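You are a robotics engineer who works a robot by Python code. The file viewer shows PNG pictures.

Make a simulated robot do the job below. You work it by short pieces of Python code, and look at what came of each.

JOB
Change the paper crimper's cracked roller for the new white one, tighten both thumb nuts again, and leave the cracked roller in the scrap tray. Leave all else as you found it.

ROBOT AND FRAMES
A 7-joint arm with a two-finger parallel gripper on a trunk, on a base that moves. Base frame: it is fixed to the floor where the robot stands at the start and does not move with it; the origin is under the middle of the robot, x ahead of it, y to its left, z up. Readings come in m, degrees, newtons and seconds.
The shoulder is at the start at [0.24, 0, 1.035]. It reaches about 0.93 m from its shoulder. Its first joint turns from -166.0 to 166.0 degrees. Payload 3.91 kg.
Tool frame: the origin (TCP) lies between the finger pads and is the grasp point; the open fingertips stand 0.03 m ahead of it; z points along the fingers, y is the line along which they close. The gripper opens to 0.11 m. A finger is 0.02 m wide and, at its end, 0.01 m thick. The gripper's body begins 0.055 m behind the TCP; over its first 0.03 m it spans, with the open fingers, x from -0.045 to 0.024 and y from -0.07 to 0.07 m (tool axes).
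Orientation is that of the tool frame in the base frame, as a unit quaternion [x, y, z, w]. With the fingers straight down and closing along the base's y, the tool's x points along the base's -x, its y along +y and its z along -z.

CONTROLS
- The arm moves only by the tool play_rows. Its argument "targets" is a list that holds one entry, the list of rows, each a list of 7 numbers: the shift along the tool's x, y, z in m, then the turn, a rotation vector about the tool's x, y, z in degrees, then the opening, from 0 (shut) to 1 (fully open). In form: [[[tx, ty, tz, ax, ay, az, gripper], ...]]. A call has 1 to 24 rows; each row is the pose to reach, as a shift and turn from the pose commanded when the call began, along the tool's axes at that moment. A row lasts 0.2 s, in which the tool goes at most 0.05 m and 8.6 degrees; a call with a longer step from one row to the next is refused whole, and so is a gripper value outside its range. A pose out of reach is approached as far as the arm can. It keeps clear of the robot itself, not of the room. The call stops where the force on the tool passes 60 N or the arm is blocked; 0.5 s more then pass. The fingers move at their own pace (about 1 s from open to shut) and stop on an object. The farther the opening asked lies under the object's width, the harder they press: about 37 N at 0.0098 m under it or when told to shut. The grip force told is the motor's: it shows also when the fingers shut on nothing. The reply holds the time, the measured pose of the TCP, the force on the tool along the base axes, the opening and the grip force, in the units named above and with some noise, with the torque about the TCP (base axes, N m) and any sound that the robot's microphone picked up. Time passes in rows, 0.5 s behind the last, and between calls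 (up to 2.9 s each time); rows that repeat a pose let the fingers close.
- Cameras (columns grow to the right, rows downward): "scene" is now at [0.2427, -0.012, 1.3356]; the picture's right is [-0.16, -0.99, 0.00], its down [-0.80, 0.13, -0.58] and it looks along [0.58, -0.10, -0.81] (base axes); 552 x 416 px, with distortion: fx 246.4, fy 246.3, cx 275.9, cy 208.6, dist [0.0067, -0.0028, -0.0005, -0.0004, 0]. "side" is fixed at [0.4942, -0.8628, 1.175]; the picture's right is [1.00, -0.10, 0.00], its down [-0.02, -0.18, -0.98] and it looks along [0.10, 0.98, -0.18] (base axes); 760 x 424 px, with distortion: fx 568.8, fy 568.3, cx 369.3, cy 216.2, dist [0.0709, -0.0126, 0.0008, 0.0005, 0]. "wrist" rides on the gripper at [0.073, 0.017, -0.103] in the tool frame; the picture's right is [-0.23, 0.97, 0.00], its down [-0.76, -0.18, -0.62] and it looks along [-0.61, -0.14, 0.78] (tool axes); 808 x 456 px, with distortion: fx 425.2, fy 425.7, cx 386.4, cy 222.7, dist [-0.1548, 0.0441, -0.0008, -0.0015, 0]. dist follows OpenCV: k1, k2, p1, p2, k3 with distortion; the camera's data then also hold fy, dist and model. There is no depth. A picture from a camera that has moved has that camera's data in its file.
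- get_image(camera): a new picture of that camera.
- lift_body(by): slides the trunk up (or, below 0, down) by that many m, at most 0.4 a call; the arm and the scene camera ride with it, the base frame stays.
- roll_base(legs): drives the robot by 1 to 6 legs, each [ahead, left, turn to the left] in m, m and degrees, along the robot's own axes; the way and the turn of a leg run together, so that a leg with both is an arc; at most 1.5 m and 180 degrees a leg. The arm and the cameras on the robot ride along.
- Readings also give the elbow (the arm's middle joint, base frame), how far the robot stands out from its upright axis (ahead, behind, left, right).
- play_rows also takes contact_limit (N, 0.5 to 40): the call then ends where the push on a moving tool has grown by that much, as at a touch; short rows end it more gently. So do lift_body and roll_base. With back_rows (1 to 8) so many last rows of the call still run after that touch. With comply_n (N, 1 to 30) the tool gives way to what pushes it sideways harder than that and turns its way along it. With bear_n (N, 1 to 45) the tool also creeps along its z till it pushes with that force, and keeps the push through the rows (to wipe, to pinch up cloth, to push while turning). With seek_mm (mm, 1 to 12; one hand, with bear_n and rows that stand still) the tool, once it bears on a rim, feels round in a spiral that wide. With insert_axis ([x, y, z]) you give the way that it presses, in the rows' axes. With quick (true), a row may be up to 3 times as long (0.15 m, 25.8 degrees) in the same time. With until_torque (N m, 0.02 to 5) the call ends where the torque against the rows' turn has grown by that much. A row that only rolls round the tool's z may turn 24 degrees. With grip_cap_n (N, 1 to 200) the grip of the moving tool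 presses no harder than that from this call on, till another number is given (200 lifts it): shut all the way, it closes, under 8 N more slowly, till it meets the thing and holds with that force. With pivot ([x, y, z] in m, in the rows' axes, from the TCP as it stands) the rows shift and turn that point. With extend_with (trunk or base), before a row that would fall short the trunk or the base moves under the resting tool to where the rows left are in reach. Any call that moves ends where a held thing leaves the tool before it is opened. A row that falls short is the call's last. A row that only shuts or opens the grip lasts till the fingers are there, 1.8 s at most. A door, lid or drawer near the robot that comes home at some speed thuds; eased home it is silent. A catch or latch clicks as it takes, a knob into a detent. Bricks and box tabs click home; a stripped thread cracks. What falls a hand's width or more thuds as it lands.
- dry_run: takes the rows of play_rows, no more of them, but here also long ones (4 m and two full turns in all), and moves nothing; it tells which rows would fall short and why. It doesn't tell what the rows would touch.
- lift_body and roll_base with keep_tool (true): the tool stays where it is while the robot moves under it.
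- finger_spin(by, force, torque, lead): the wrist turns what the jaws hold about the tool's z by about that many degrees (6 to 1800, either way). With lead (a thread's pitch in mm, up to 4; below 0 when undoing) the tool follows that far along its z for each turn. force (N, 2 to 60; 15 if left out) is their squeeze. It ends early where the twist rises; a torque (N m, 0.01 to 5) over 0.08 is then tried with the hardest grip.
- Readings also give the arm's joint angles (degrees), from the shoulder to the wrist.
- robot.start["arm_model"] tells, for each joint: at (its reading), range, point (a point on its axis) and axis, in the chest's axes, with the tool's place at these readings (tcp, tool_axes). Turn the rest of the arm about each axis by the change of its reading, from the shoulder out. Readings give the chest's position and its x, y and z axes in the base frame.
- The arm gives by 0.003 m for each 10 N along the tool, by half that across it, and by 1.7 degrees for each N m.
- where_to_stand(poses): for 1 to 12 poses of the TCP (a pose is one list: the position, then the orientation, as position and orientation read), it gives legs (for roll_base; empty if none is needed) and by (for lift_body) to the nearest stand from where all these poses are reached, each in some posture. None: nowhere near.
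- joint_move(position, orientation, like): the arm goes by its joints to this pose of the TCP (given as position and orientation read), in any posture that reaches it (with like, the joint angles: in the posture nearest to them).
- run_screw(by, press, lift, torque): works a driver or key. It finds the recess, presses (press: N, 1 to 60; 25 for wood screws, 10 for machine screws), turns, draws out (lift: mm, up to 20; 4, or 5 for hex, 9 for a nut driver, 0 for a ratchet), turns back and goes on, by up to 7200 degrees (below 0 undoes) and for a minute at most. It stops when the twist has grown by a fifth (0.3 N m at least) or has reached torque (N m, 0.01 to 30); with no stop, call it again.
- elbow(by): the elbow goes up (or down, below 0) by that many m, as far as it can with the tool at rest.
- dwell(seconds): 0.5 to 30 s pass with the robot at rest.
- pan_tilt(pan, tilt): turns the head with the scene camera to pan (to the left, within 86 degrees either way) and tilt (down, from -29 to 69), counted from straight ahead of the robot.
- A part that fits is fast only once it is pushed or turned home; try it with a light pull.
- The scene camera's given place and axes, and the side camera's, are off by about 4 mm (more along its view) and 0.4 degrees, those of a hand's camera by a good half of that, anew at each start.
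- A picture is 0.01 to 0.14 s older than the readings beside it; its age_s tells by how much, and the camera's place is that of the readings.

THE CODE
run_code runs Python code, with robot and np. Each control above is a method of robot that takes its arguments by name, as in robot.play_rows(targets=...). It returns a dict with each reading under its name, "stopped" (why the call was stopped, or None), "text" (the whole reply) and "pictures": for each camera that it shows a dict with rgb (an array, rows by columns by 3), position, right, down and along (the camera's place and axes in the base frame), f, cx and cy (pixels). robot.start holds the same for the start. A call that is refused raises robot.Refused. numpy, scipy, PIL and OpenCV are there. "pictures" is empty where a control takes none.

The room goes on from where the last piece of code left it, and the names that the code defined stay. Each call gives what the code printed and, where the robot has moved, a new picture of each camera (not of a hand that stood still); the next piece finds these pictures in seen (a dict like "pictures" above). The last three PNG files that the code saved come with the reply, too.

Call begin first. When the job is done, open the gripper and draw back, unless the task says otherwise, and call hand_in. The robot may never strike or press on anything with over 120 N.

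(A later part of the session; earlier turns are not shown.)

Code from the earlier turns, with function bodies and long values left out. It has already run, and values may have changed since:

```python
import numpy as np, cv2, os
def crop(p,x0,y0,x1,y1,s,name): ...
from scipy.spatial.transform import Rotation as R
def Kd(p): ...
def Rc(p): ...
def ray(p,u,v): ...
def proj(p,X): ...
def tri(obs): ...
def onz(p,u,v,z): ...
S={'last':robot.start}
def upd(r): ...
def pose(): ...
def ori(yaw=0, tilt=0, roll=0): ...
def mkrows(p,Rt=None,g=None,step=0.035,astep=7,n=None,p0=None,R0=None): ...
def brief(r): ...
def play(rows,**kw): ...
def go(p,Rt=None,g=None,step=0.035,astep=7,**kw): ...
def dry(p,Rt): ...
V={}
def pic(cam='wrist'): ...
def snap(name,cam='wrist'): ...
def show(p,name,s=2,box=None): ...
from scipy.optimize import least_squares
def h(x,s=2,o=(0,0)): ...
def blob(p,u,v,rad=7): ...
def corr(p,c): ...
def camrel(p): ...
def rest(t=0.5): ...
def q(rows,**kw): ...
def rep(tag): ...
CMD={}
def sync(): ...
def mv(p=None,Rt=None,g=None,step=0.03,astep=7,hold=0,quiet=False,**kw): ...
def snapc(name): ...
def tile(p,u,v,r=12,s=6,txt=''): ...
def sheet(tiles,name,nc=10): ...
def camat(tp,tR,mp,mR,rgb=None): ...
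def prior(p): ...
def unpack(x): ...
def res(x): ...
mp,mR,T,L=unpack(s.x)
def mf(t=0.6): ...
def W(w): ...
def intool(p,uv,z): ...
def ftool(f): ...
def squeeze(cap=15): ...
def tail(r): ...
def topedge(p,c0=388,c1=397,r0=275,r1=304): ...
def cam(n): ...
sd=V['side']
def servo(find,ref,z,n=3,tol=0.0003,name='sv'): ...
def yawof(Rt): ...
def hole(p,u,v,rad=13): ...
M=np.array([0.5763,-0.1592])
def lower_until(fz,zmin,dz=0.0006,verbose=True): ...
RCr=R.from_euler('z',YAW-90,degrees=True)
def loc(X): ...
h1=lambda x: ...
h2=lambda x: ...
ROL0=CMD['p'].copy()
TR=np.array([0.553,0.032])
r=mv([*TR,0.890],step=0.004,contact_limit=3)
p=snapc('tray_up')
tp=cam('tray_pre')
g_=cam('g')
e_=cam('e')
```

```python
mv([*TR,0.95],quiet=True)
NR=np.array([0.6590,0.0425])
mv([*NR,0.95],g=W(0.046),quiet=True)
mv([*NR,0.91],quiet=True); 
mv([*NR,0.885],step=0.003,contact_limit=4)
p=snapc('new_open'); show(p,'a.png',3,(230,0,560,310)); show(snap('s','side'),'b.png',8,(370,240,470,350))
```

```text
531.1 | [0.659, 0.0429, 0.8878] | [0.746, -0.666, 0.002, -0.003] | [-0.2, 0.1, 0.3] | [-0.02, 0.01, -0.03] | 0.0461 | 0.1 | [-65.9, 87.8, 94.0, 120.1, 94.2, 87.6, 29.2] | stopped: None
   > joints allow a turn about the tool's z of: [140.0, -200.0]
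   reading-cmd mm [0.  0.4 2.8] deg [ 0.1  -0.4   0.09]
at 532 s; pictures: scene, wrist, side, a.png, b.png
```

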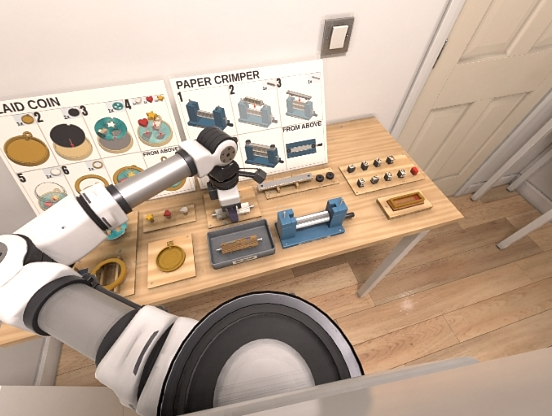

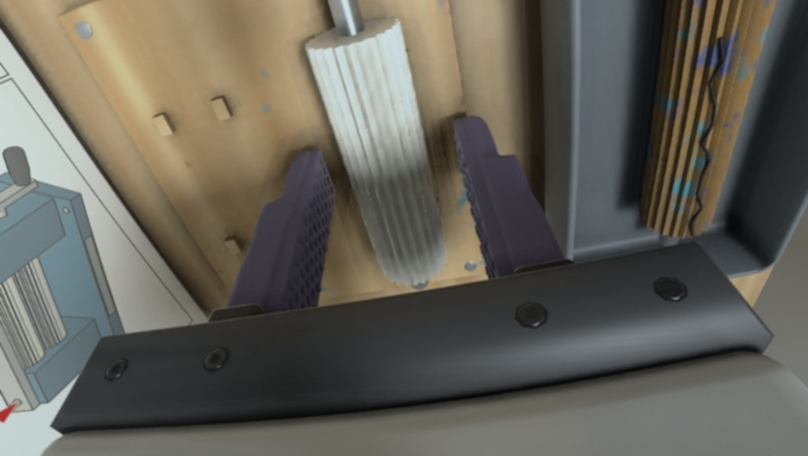

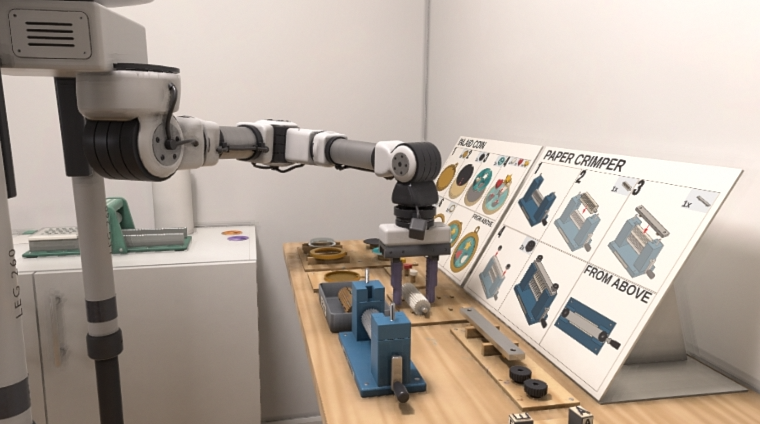

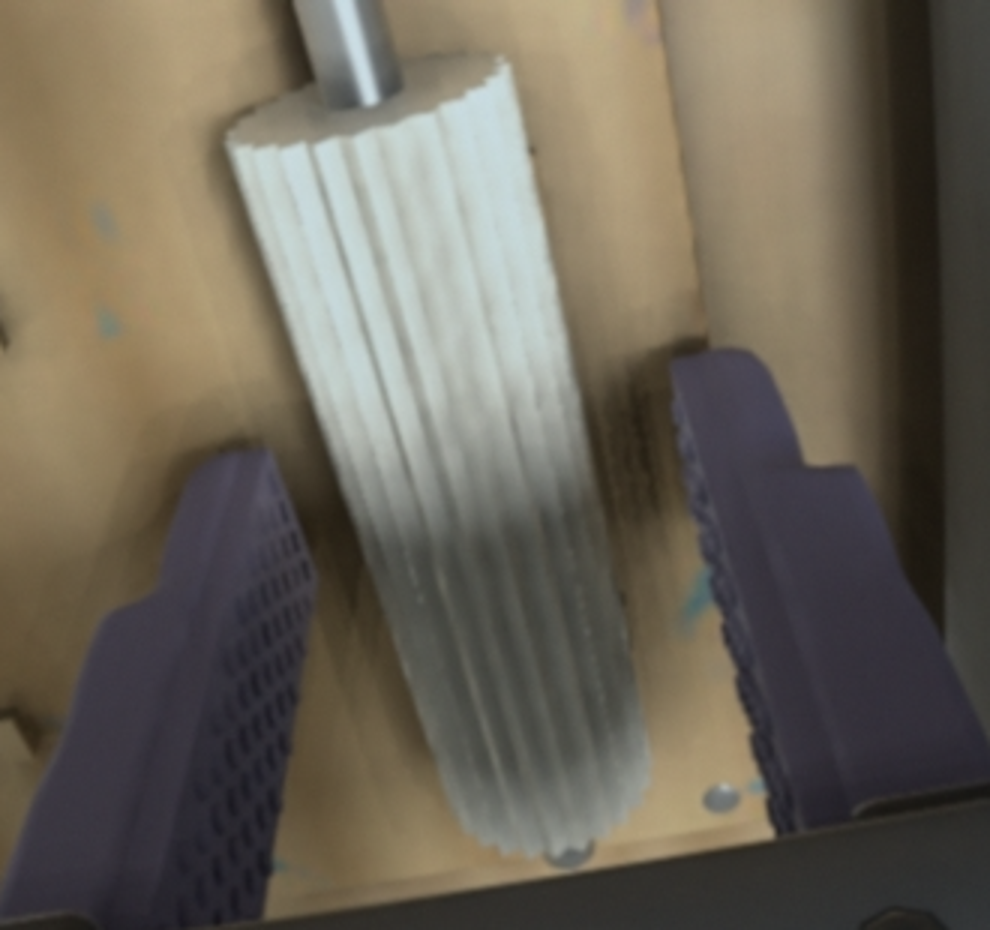

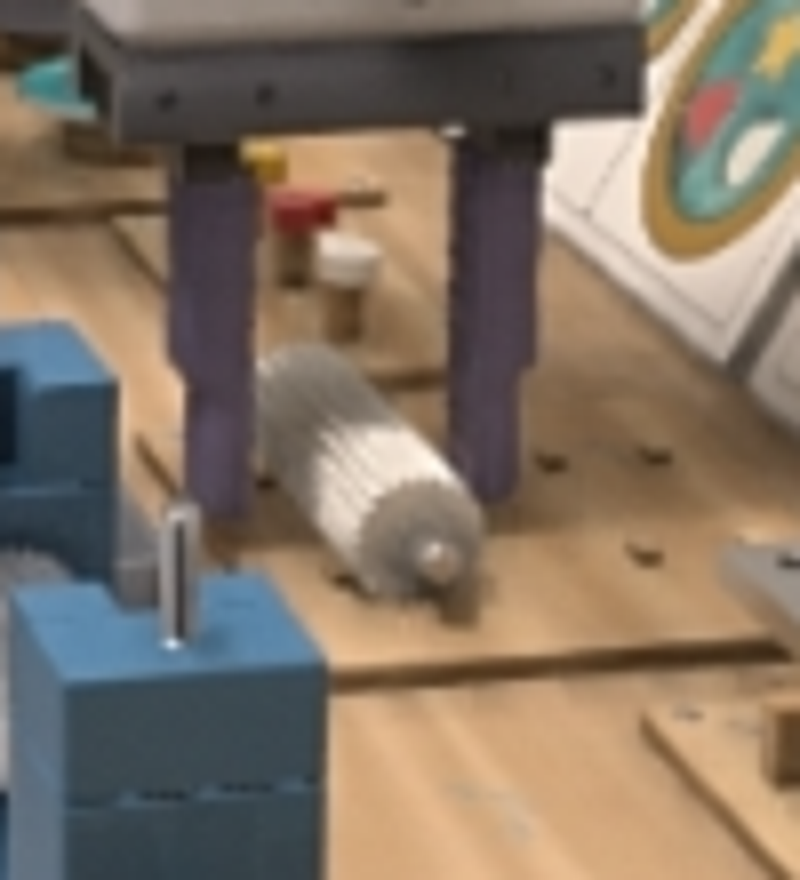

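```python
h3=lambda x:h(x,3,(230,0))
old=[(245,168),(520,97),(380,135),(545,875)]; new=[(229,140),(510,62),(365,106),(545,855)]
zs=[0.0225,0.0225,0.0185,0.012]
for a,b,z in zip(old,new,zs): print(intool(0,h3(a),z)*1000,(intool(0,h3(b),z)-intool(0,h3(a),z))*1000)
mv(CMD['p']+CMD['R'].apply([0.0030,-0.0004,0.0003]),quiet=True)
p=snapc('new_open2'); show(p,'a.png',3,(230,0,560,310))
```

```text
[ 43.3312 -13.6664  22.5   ] [ 2.9984 -0.6308  0.    ]
[43.6678 13.8618 22.5   ] [ 3.382  -0.2224  0.    ]
[44.2368  0.5239 18.5   ] [ 2.9122 -0.6296  0.    ]
[-50.7081  -3.0708  12.    ] [ 3.802   0.7415 -0.    ]
at 533 s; pictures: scene, wrist, side, a.png
```

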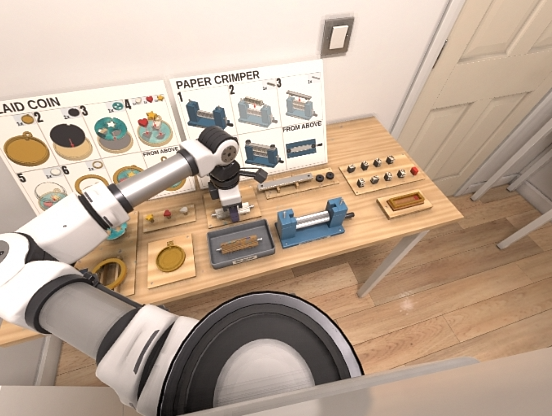

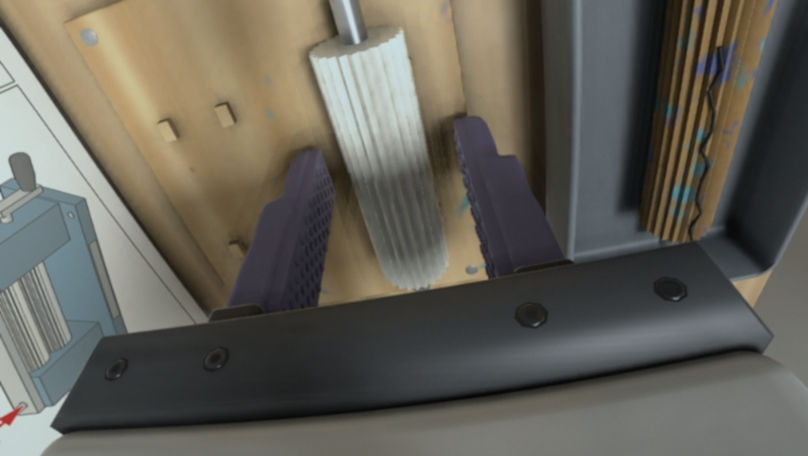

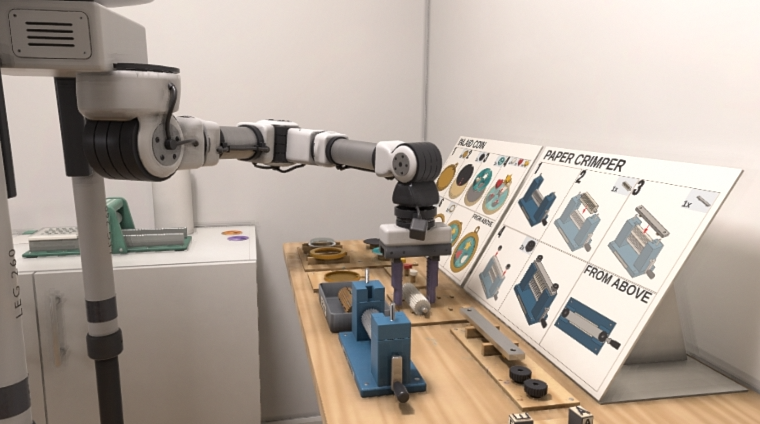

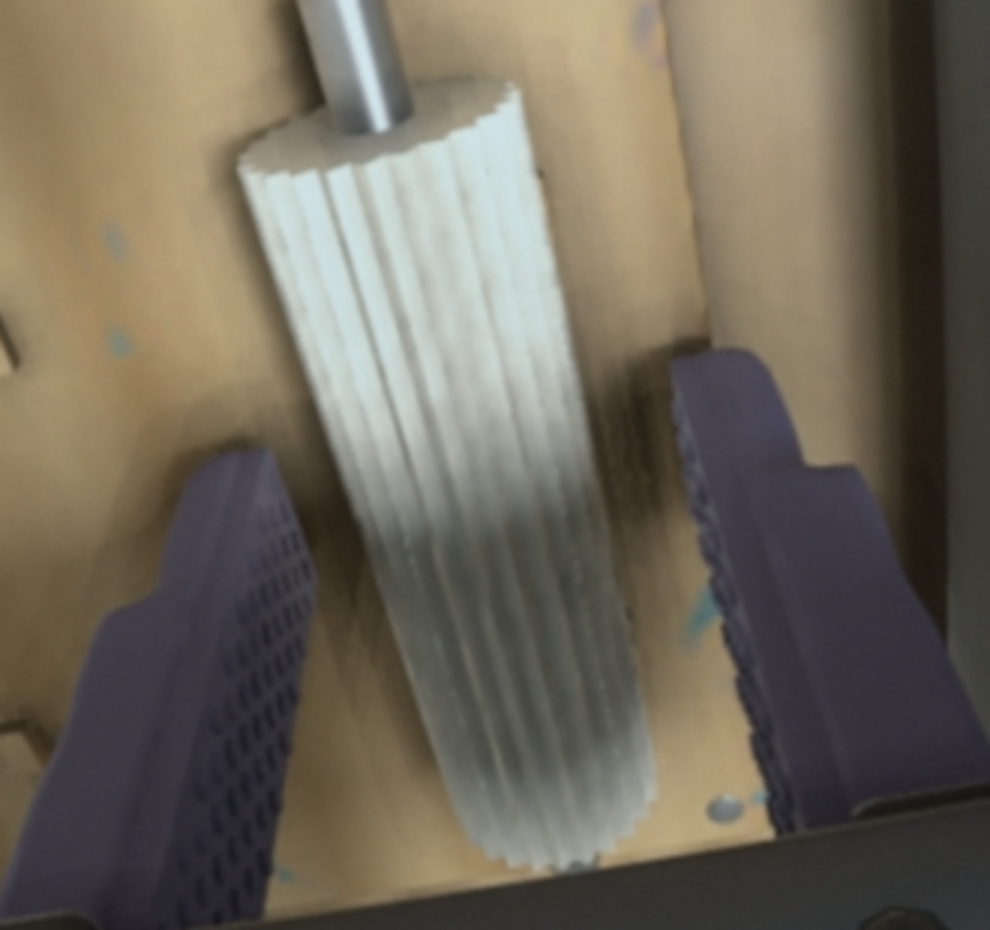

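```python
f=squeeze(12)
mv(g=0.0,hold=2,quiet=True,grip_cap_n=22)
r=mv(CMD['p']+[0,0,0.02],step=0.004,contact_limit=8); print(mf())
mv([*NR,1.02],step=0.025,quiet=True)
mv([*M,1.02],step=0.02,quiet=True)
mv(ROL0+[0,0,0.045],step=0.01,quiet=True)
# coarse scene model for depth
BOXES=[((-0.52*0-0.075,-1,0.8),(0.5,1,0.847)),((-0.038,-0.086,0.847),(0.038,0.086,0.855)),((-0.02,-0.085,0.85),(0.02,-0.048,0.931)),((-0.02,0.048,0.85),(0.02,0.085,0.931))]
pn=np.cross(RCr.apply([0,1,0]),[0.15,0.0167,0.26]); pn/=np.linalg.norm(pn); pp0=np.array([0.8148,-0.2825,0.849])
def cast(o,r):
    ts=[-o[2]/r[2]] if r[2]<0 else [3.0]
    ol=RCr.inv().apply(o-[*M,0]); rl=RCr.inv().apply(r)
    for lo,hi in BOXES:
        t1=(np.array(lo)-ol)/rl;t2=(np.array(hi)-ol)/rl; tn=np.minimum(t1,t2).max(); tf=np.maximum(t1,t2).min()
        if 0<tn<tf: ts.append(tn)
    t=np.dot(pp0-o,pn)/np.dot(r,pn)
    if t>0 and (o+t*r)[2]>0.847: ts.append(t)
    return o+min(ts)*r
HM=np.full((456,808),255,np.uint8)
cv2.fillPoly(HM,[np.array([(0,340),(90,325),(225,295),(255,190),(305,135),(345,135),(295,0),(415,0),(430,110),(485,105),(530,160),(560,250),(700,228),(790,335),(808,340),(808,456),(0,456)])],0)
def nrm(im):
    g=cv2.cvtColor(im,cv2.COLOR_RGB2GRAY).astype(np.float32); g=cv2.GaussianBlur(g,(0,0),0.8); m=cv2.GaussianBlur(g,(0,0),8)
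    return np.clip(128+220*(g-m)/(m+15),0,255).astype(np.uint8)
def reg(ref,cur,mask=HM,dbg=None):
    # returns shift (base frame) and turn of the current tool pose against the reference's
    a,b=nrm(ref['rgb']),nrm(cur['rgb'])
    pts=cv2.goodFeaturesToTrack(a,250,0.02,7,mask=mask,blockSize=5)
    p2,st,er=cv2.calcOpticalFlowPyrLK(a,b,pts,None,winSize=(15,15),maxLevel=2)
    p1,st2,_=cv2.calcOpticalFlowPyrLK(b,a,p2,None,winSize=(15,15),maxLevel=2)
    ok=(st[:,0]==1)&(st2[:,0]==1)&(np.linalg.norm(p1-pts,axis=2)[:,0]<0.3)
    pts,p2=pts[ok,0],p2[ok,0]
    tp,tR=ref.get('cp',ref['tcp']),ref.get('cR',ref['Rt'])
    c0=camat(tp,tR,mp,mR); X=np.array([cast(*ray(c0,*u)) for u in pts])
    def rs(x): return (proj(camat(tp+x[:3],R.from_rotvec(x[3:])*tR,mp,mR),X)-p2).ravel()
    s=least_squares(rs,np.zeros(6),x_scale=0.001,loss='soft_l1',f_scale=0.3); s=least_squares(rs,s.x,x_scale=0.001,loss='cauchy',f_scale=0.25)
    e=np.linalg.norm(s.fun.reshape(-1,2),axis=1)
    print('reg n',len(e),'inl',(e<0.5).sum(),'shift mm',np.round(s.x[:3]*1000,2),'turn deg',np.round(np.degrees(s.x[3:]),2))
    return s.x[:3],R.from_rotvec(s.x[3:])
p=snapc('cur'); d,dr=reg(V['rol45'],p); brief(S['last'])
print('check',); reg(V['rol24'],V['rol32']); reg(V['rol17'],V['rol24']); reg(V['rol10'],V['rol17'])
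show(p,'a.png',3,(230,0,560,310)); show(snap('s','side'),'c.png',8,(335,240,435,350))
```

```text
width 0.0262 grip 11.1 F tool [-0.07  0.21  0.4 ] F base [-0.22  0.05 -0.4 ] T [-0.02, -0.02, 0.01] [0.6593, 0.0412, 0.8874]
538.9 | [0.6594, 0.0405, 0.9058] | [0.746, -0.666, 0.002, -0.002] | [-0.5, 0.2, -2.0] | [-0.02, -0.04, -0.01] | 0.0262 | 21.3 | [-65.6, 89.1, 91.9, 120.2, 92.0, 88.7, 28.9] | stopped: None
   > joints allow a turn about the tool's z of: [140.0, -200.0]
   reading-cmd mm [-0.3  0.9  1.1] deg [ 0.02 -0.32  0.09]
[ 0.32 -0.07 -1.17]
reg n 155 inl 123 shift mm [0.48 0.9  2.06] turn deg [-0.03 -0.02 -0.04]
545.1 | [0.5735, -0.1593, 0.9867] | [0.746, -0.666, 0.002, -0.002] | [-0.7, -0.6, -1.4] | [-0.01, -0.01, 0.0] | 0.0262 | 21.2 | [-39.7, 98.7, 84.1, 128.8, 79.9, 89.2, -5.9] | stopped: None
   > mean force: [0.05, -0.04, -0.89]
check
reg n 131 inl 89 shift mm [-0.93  0.15  7.72] turn deg [0.04 0.03 0.04]
reg n 139 inl 88 shift mm [0.6  0.01 6.66] turn deg [0.01 0.02 0.01]
reg n 128 inl 73 shift mm [0.34 0.58 7.94] turn deg [-0.02  0.04 -0.01]
at 545 s; pictures: scene, wrist, side, a.png, c.png
```

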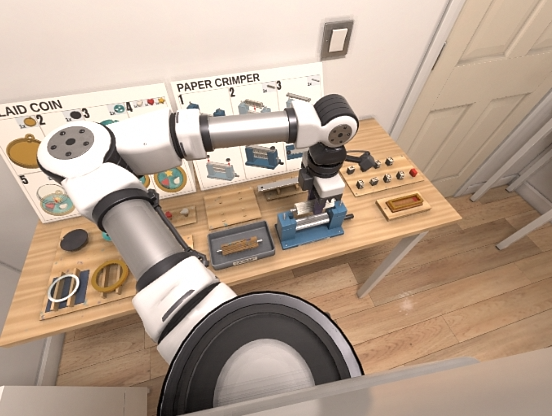

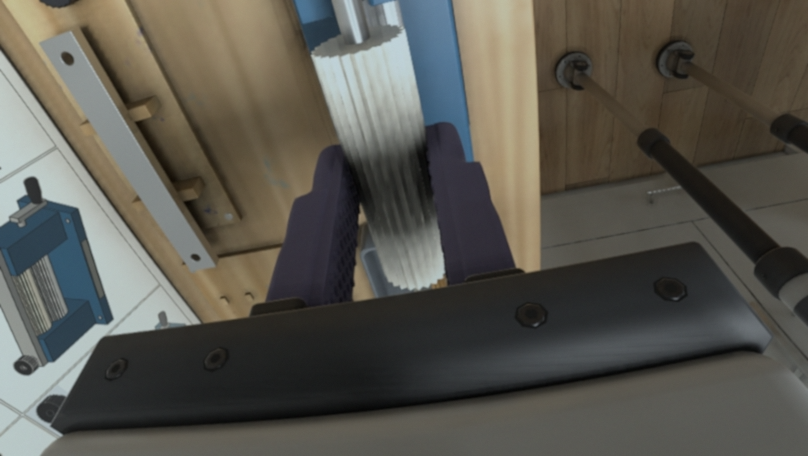

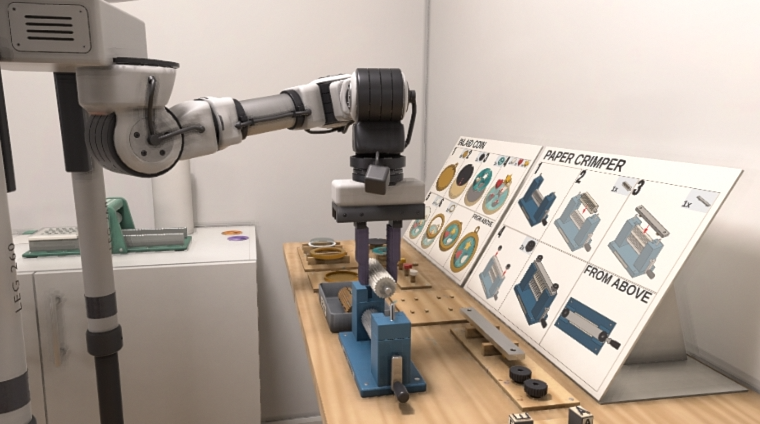

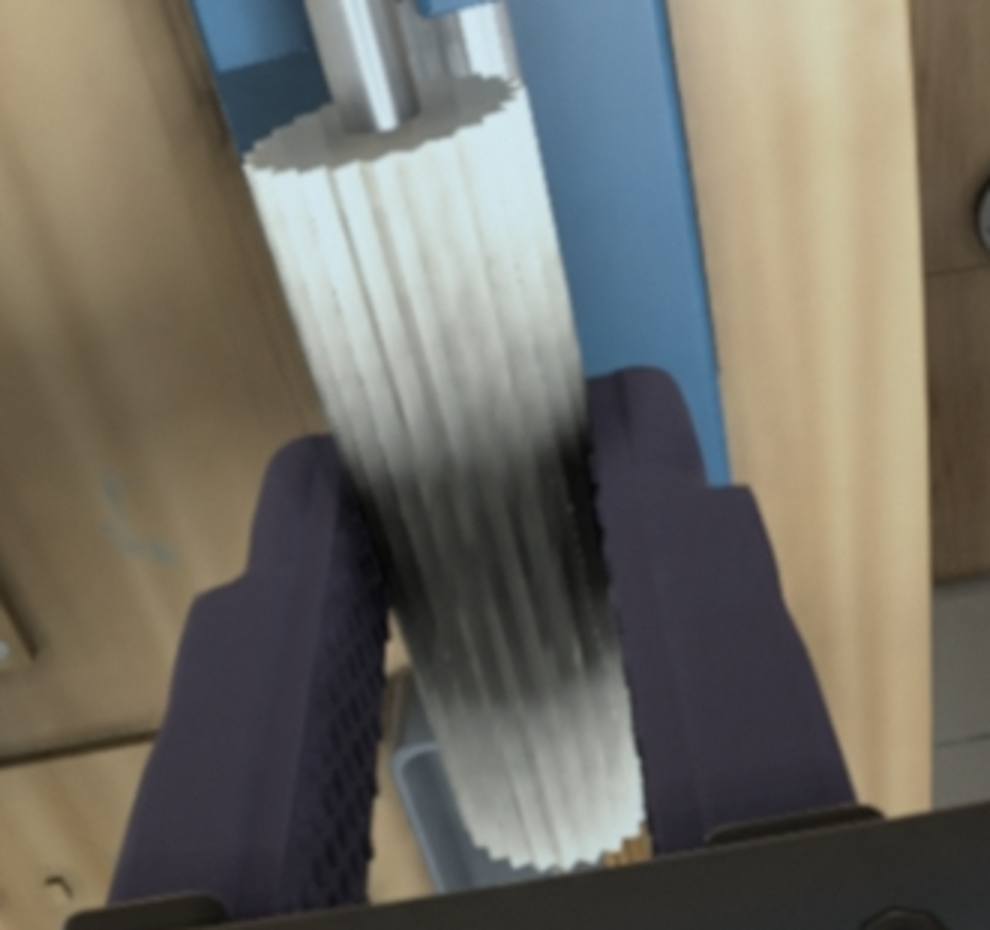

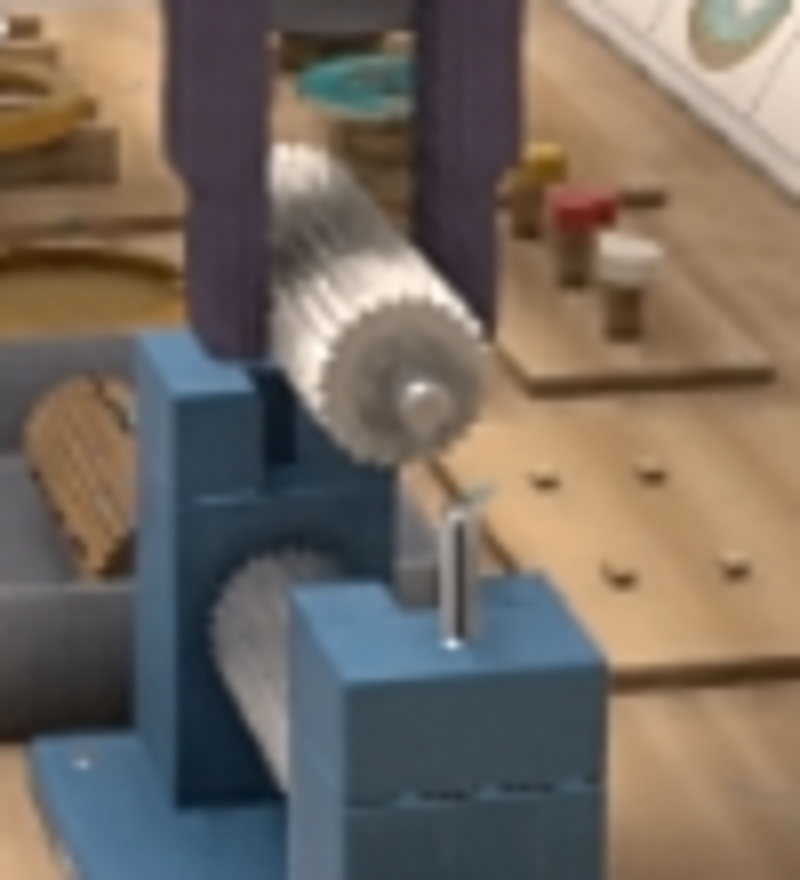

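```python
off=np.array([0,0,-0.0008])
mv(ROL0+off+[0,0,0.032],step=0.003,contact_limit=3,quiet=True)
p=snapc('cur'); d,dr=reg(V['rol32'],p); reg(V['rol24'],p)
want=np.array([0.0005,0.0004,0])
e=(d-want)*[1,1,0]
if np.linalg.norm(e)>0.0004: off=off-e*0.8
for dz in (24,17,10):
    r=mv(ROL0+off+[0,0,dz/1000],step=0.001,contact_limit=3,quiet=True)
    f=mf(); print(dz,f,S['last']['wrist_torque'])
    p=snapc('cur'); d,dr=reg(V['rol%d'%dz],p)
    if r['stopped']: break
show(p,'a.png',3,(230,0,560,310)); show(snap('s','side'),'c.png',8,(335,240,435,350))
```

```text
reg n 154 inl 120 shift mm [ 0.87 -0.15 -0.14] turn deg [-0.03 -0.05 -0.02]
reg n 127 inl 85 shift mm [-0.15  0.05  7.59] turn deg [-0.   -0.03  0.  ]
24 [-0.05  0.09 -0.73] [0.0, 0.0, 0.0]
reg n 145 inl 121 shift mm [-0.1   1.09 -0.75] turn deg [-0.04 -0.04 -0.06]
552.7 | [0.5759, -0.16, 0.9591] | [0.746, -0.666, 0.002, -0.002] | [0.3, 0.0, 0.0] | [0.0, -0.02, -0.01] | 0.0262 | 21.2 | [-39.5, 97.0, 88.0, 129.3, 83.6, 87.2, -6.3] | stopped: stopped in row 8: the force on the tool changed by as much as was asked; the commanded pose now lies on the row's line, as far along as the tool got
   > joints allow a turn about the tool's z of: [170.0, -170.0]
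   > stopped in row 8: the force on the tool changed by as much as was asked; the commanded pose now lies on the row's line, as far along as the tool got
   reading-cmd mm [0. 0. 0.] deg [0. 0. 0.]
17 [-0.09 -1.04 -0.21] [0.02, 0.05, 0.01]
reg n 149 inl 119 shift mm [-0.29  1.19  1.32] turn deg [ 0.04 -0.04 -0.02]
at 554 s; pictures: scene, wrist, side, a.png, c.png
```

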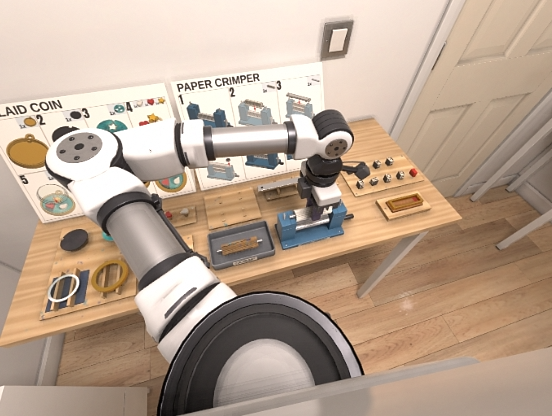

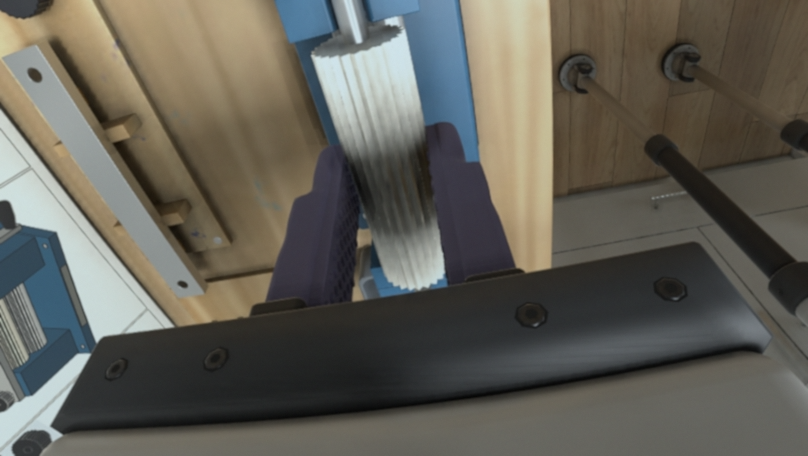

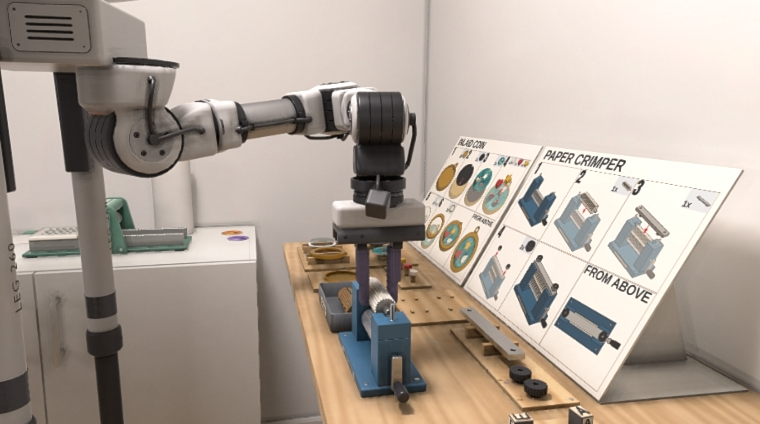

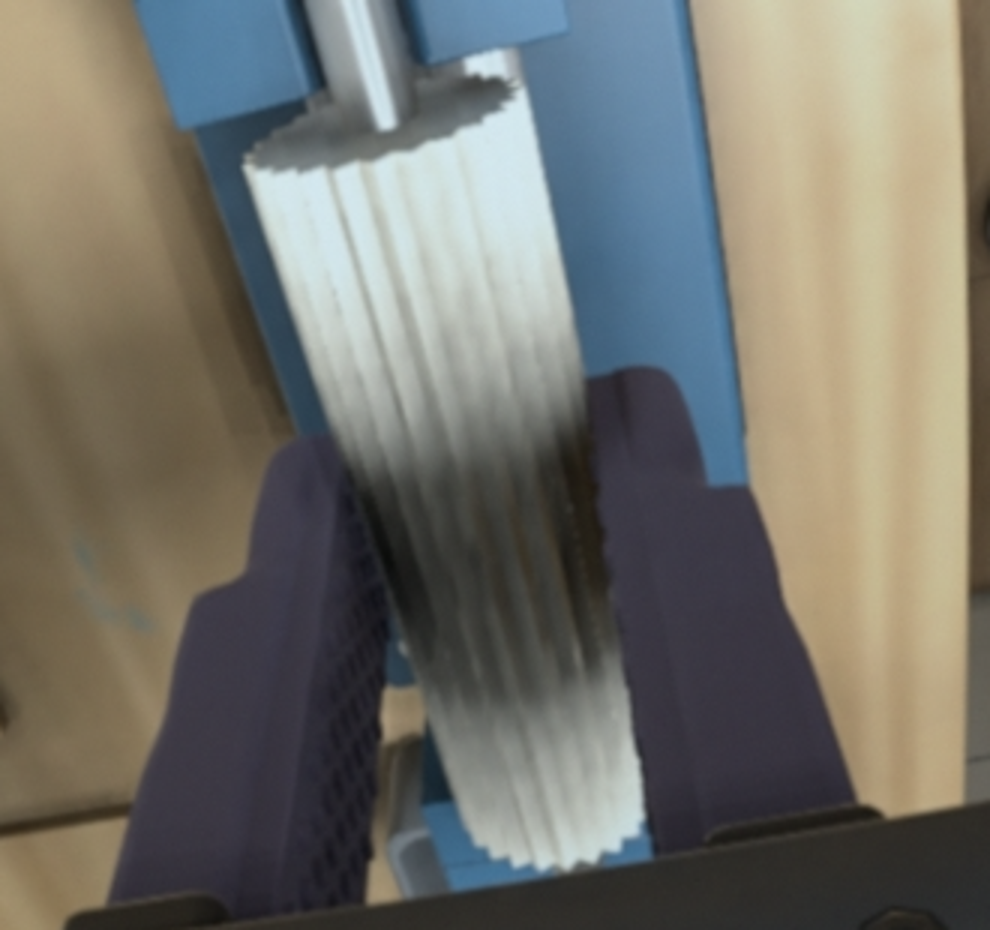

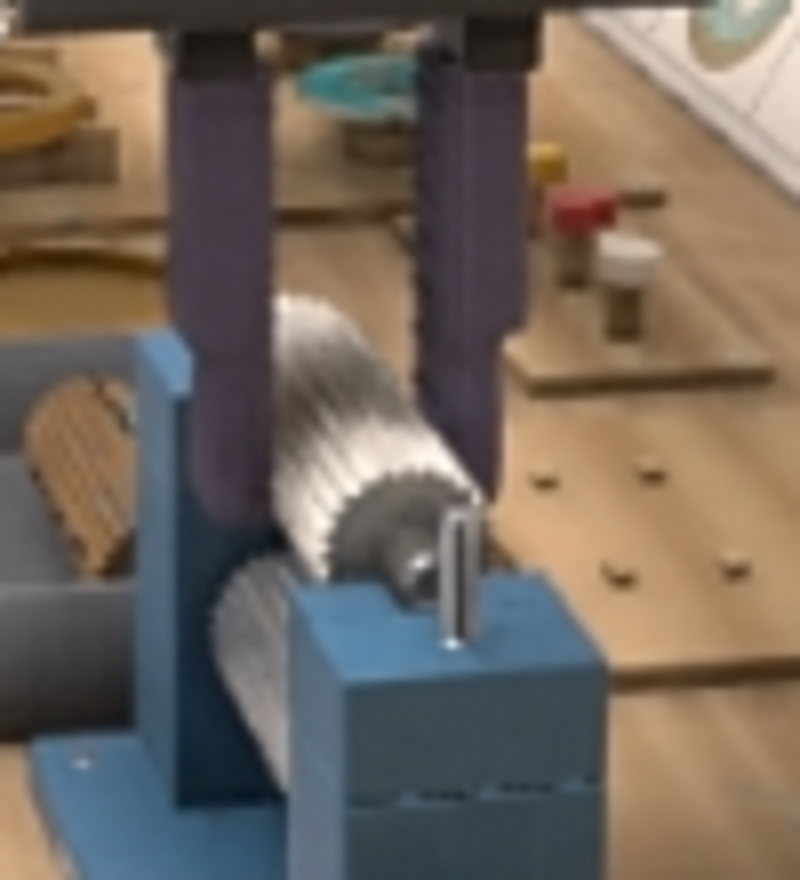

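```python
mv(CMD['p']+[0,0,0.002],quiet=True)
mv(CMD['p']+[0.0002,-0.0011,0],quiet=True)
p=snapc('cur'); d,dr=reg(V['rol17'],p)
base=CMD['p']-[0,0,d[2]+0.017]
for dz in (17,10):
    r=mv(base+[0,0,dz/1000],step=0.001,contact_limit=3,quiet=True)
    f=mf(); print(dz,f,S['last']['wrist_torque'])
    p=snapc('cur'); d,dr=reg(V['rol%d'%dz],p)
    if r['stopped']: break
show(p,'a.png',3,(230,0,560,310)); show(snap('s','side'),'c.png',8,(335,240,435,350))
```

```text
reg n 143 inl 103 shift mm [-0.22  0.16  2.62] turn deg [-0.01 -0.04 -0.01]
17 [ 0.25 -0.41 -0.85] [-0.03, 0.05, 0.02]
reg n 151 inl 124 shift mm [-0.31  0.18 -0.12] turn deg [-0.01 -0.05 -0.02]
559.0 | [0.5766, -0.1604, 0.9552] | [0.746, -0.666, 0.002, -0.002] | [-0.3, -0.1, -1.2] | [0.01, 0.03, 0.04] | 0.0262 | 21.5 | [-39.2, 96.9, 88.5, 129.2, 84.0, 86.9, -6.4] | stopped: stopped in row 5: the force on the tool changed by as much as was asked; the commanded pose now lies on the row's line, as far along as the tool got
   > joints allow a turn about the tool's z of: [170.0, -170.0]
   > stopped in row 5: the force on the tool changed by as much as was asked; the commanded pose now lies on the row's line, as far along as the tool got
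   reading-cmd mm [0. 0. 0.] deg [0. 0. 0.]
10 [-0.11  0.19 -1.06] [0.03, 0.01, 0.01]
reg n 133 inl 79 shift mm [ 0.05 -0.3   5.76] turn deg [ 0.   -0.04  0.01]
at 560 s; pictures: scene, wrist, side, a.png, c.png
```

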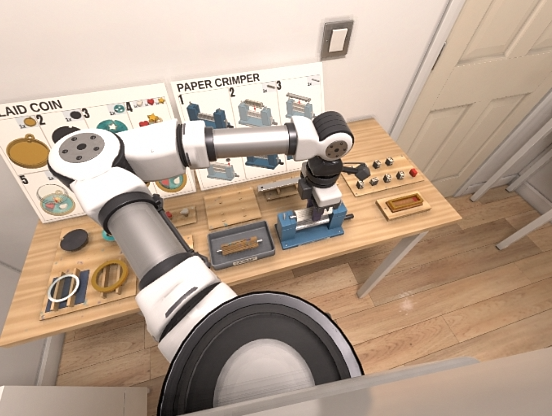

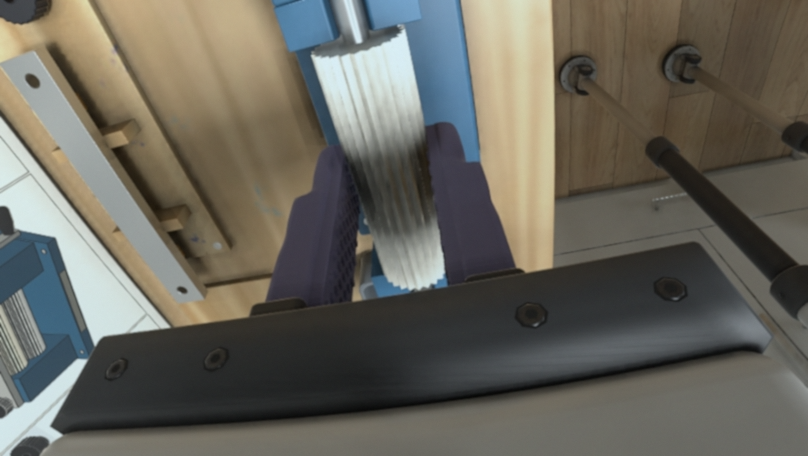

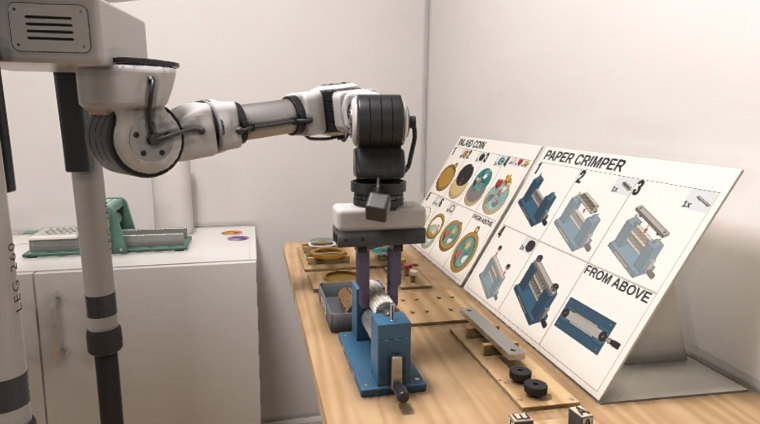

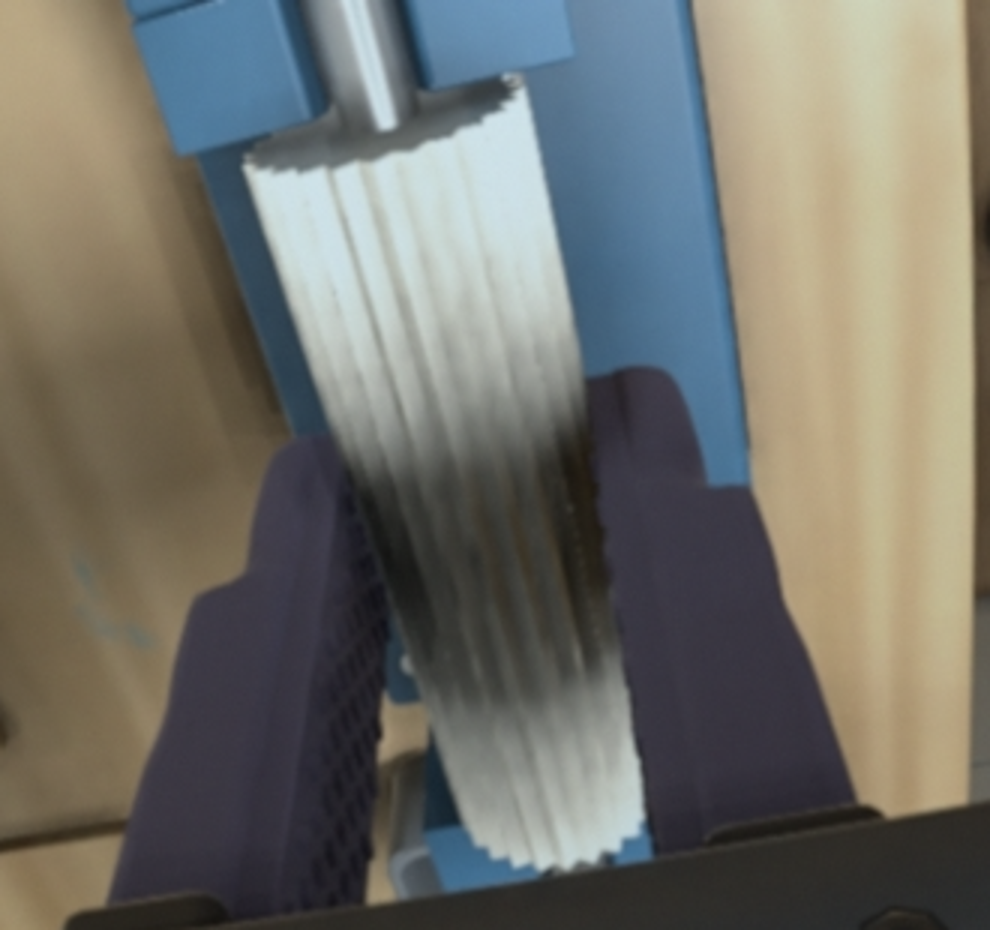

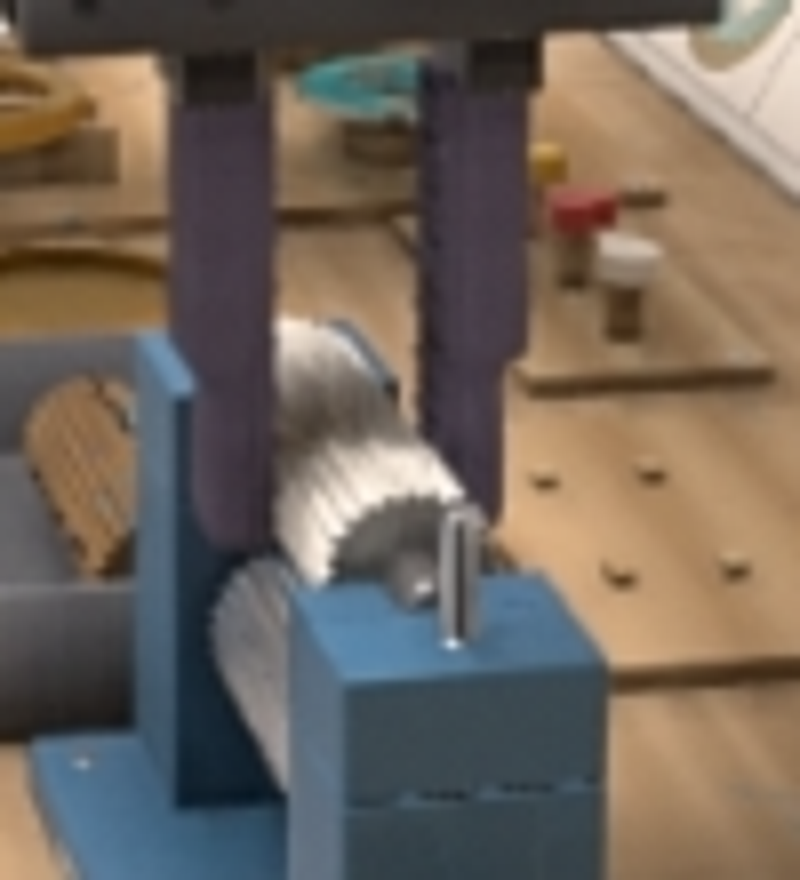

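```python
def feel_down(n,w,dz=0.001,fmax=5,gain=0.00012):
    for i in range(n):
        r=mv(CMD['p']-[0,0,dz],hold=3,quiet=True,contact_limit=15)
        f=mf(0.5)+[0,0,w]; print(round(CMD['p'][2],4),np.round(f,2),S['last']['wrist_torque'],S['last']['position'])
        if np.linalg.norm(f[:2])>0.8: mv(CMD['p']+np.r_[f[:2]*gain,0],quiet=True)
        if f[2]>fmax or r['stopped']: break
feel_down(7,1.05)
p=snapc('cur'); d,dr=reg(V['rol10'],p)
show(p,'a.png',3,(230,0,560,310))
```

```text
0.9542 [0.21 0.23 0.1 ] [0.0, -0.01, -0.01] [0.5759, -0.1607, 0.9547]
0.9532 [0.03 0.45 0.17] [-0.02, -0.03, 0.01] [0.576, -0.1607, 0.9543]
0.9522 [ 0.41 -0.06  0.33] [-0.02, -0.06, 0.0] [0.576, -0.1613, 0.9528]
0.9512 [0.52 2.8  1.17] [0.0, -0.01, -0.04] [0.5764, -0.1607, 0.9514]
0.9502 [ 2.92 -0.27  1.09] [-0.02, -0.05, 0.04] [0.5764, -0.1606, 0.9511]
0.9492 [0.46 0.18 0.29] [-0.01, -0.01, -0.04] [0.5755, -0.1616, 0.9502]
0.9482 [ 0.15 -0.13  0.03] [-0.03, 0.02, 0.04] [0.5768, -0.1596, 0.9494]
reg n 142 inl 111 shift mm [ 0.29  1.04 -0.92] turn deg [-0.01 -0.05 -0.03]
at 572 s; pictures: scene, wrist, side, a.png
```

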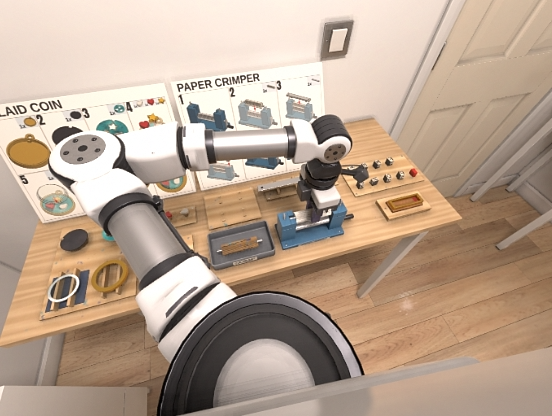

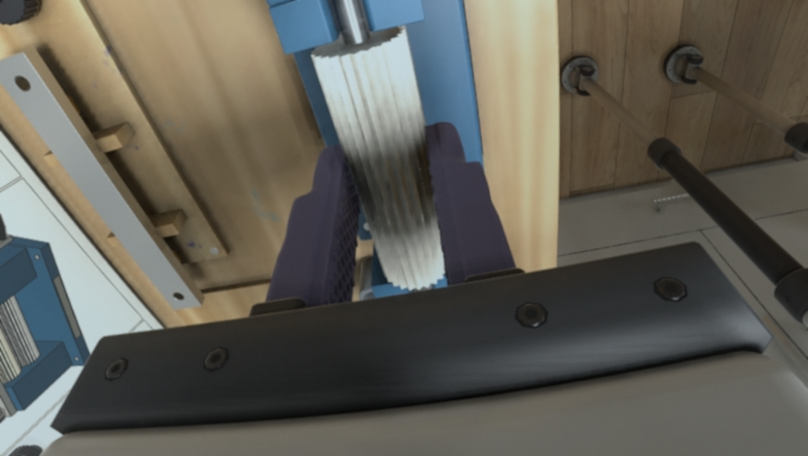

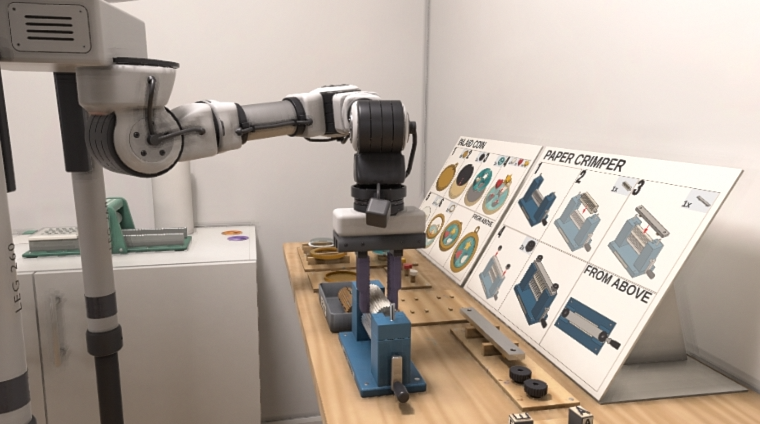

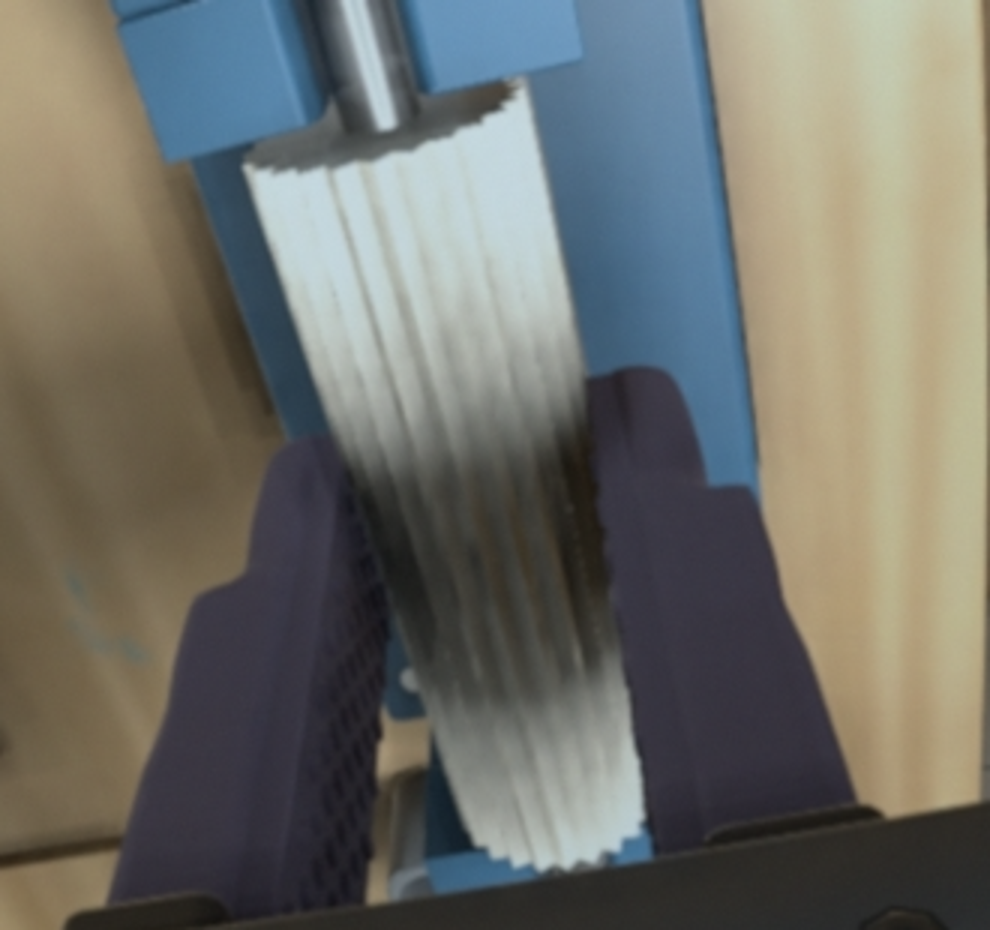

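```python
feel_down(13,1.05,fmax=3)
p=snapc('cur'); d,dr=reg(V['rol0'],p)
show(p,'a.png',3,(230,0,560,310)); show(snap('s','side'),'c.png',8,(335,240,435,350))
```

```text
0.9472 [-2.29 -0.43  0.16] [0.02, 0.04, -0.06] [0.5763, -0.1602, 0.9472]
0.9462 [ 1.59  0.09 -0.19] [0.0, 0.0, -0.03] [0.5754, -0.1608, 0.9465]
0.9452 [0.02 0.02 0.1 ] [0.03, -0.02, -0.01] [0.5757, -0.1611, 0.9441]
0.9442 [-0.22 -0.01 -0.18] [0.02, -0.02, -0.02] [0.5757, -0.1611, 0.9437]
0.9432 [ 1.87 -0.38  0.61] [-0.02, -0.04, -0.07] [0.5766, -0.1596, 0.9441]
0.9422 [0.88 0.03 0.22] [0.01, -0.02, -0.06] [0.5766, -0.161, 0.9423]
0.9412 [-0.01 -0.11  0.5 ] [-0.02, -0.01, 0.03] [0.5752, -0.161, 0.9411]
0.9402 [-0.12 -0.13  1.04] [-0.08, -0.01, -0.02] [0.5757, -0.1604, 0.9419]
0.9392 [-0.76  0.49  4.04] [-0.1, -0.01, -0.01] [0.5775, -0.1609, 0.9414]
reg n 148 inl 112 shift mm [ 1.08 -0.69  0.86] turn deg [ 0.    0.04 -0.03]
at 587 s; pictures: scene, wrist, side, a.png, c.png
```

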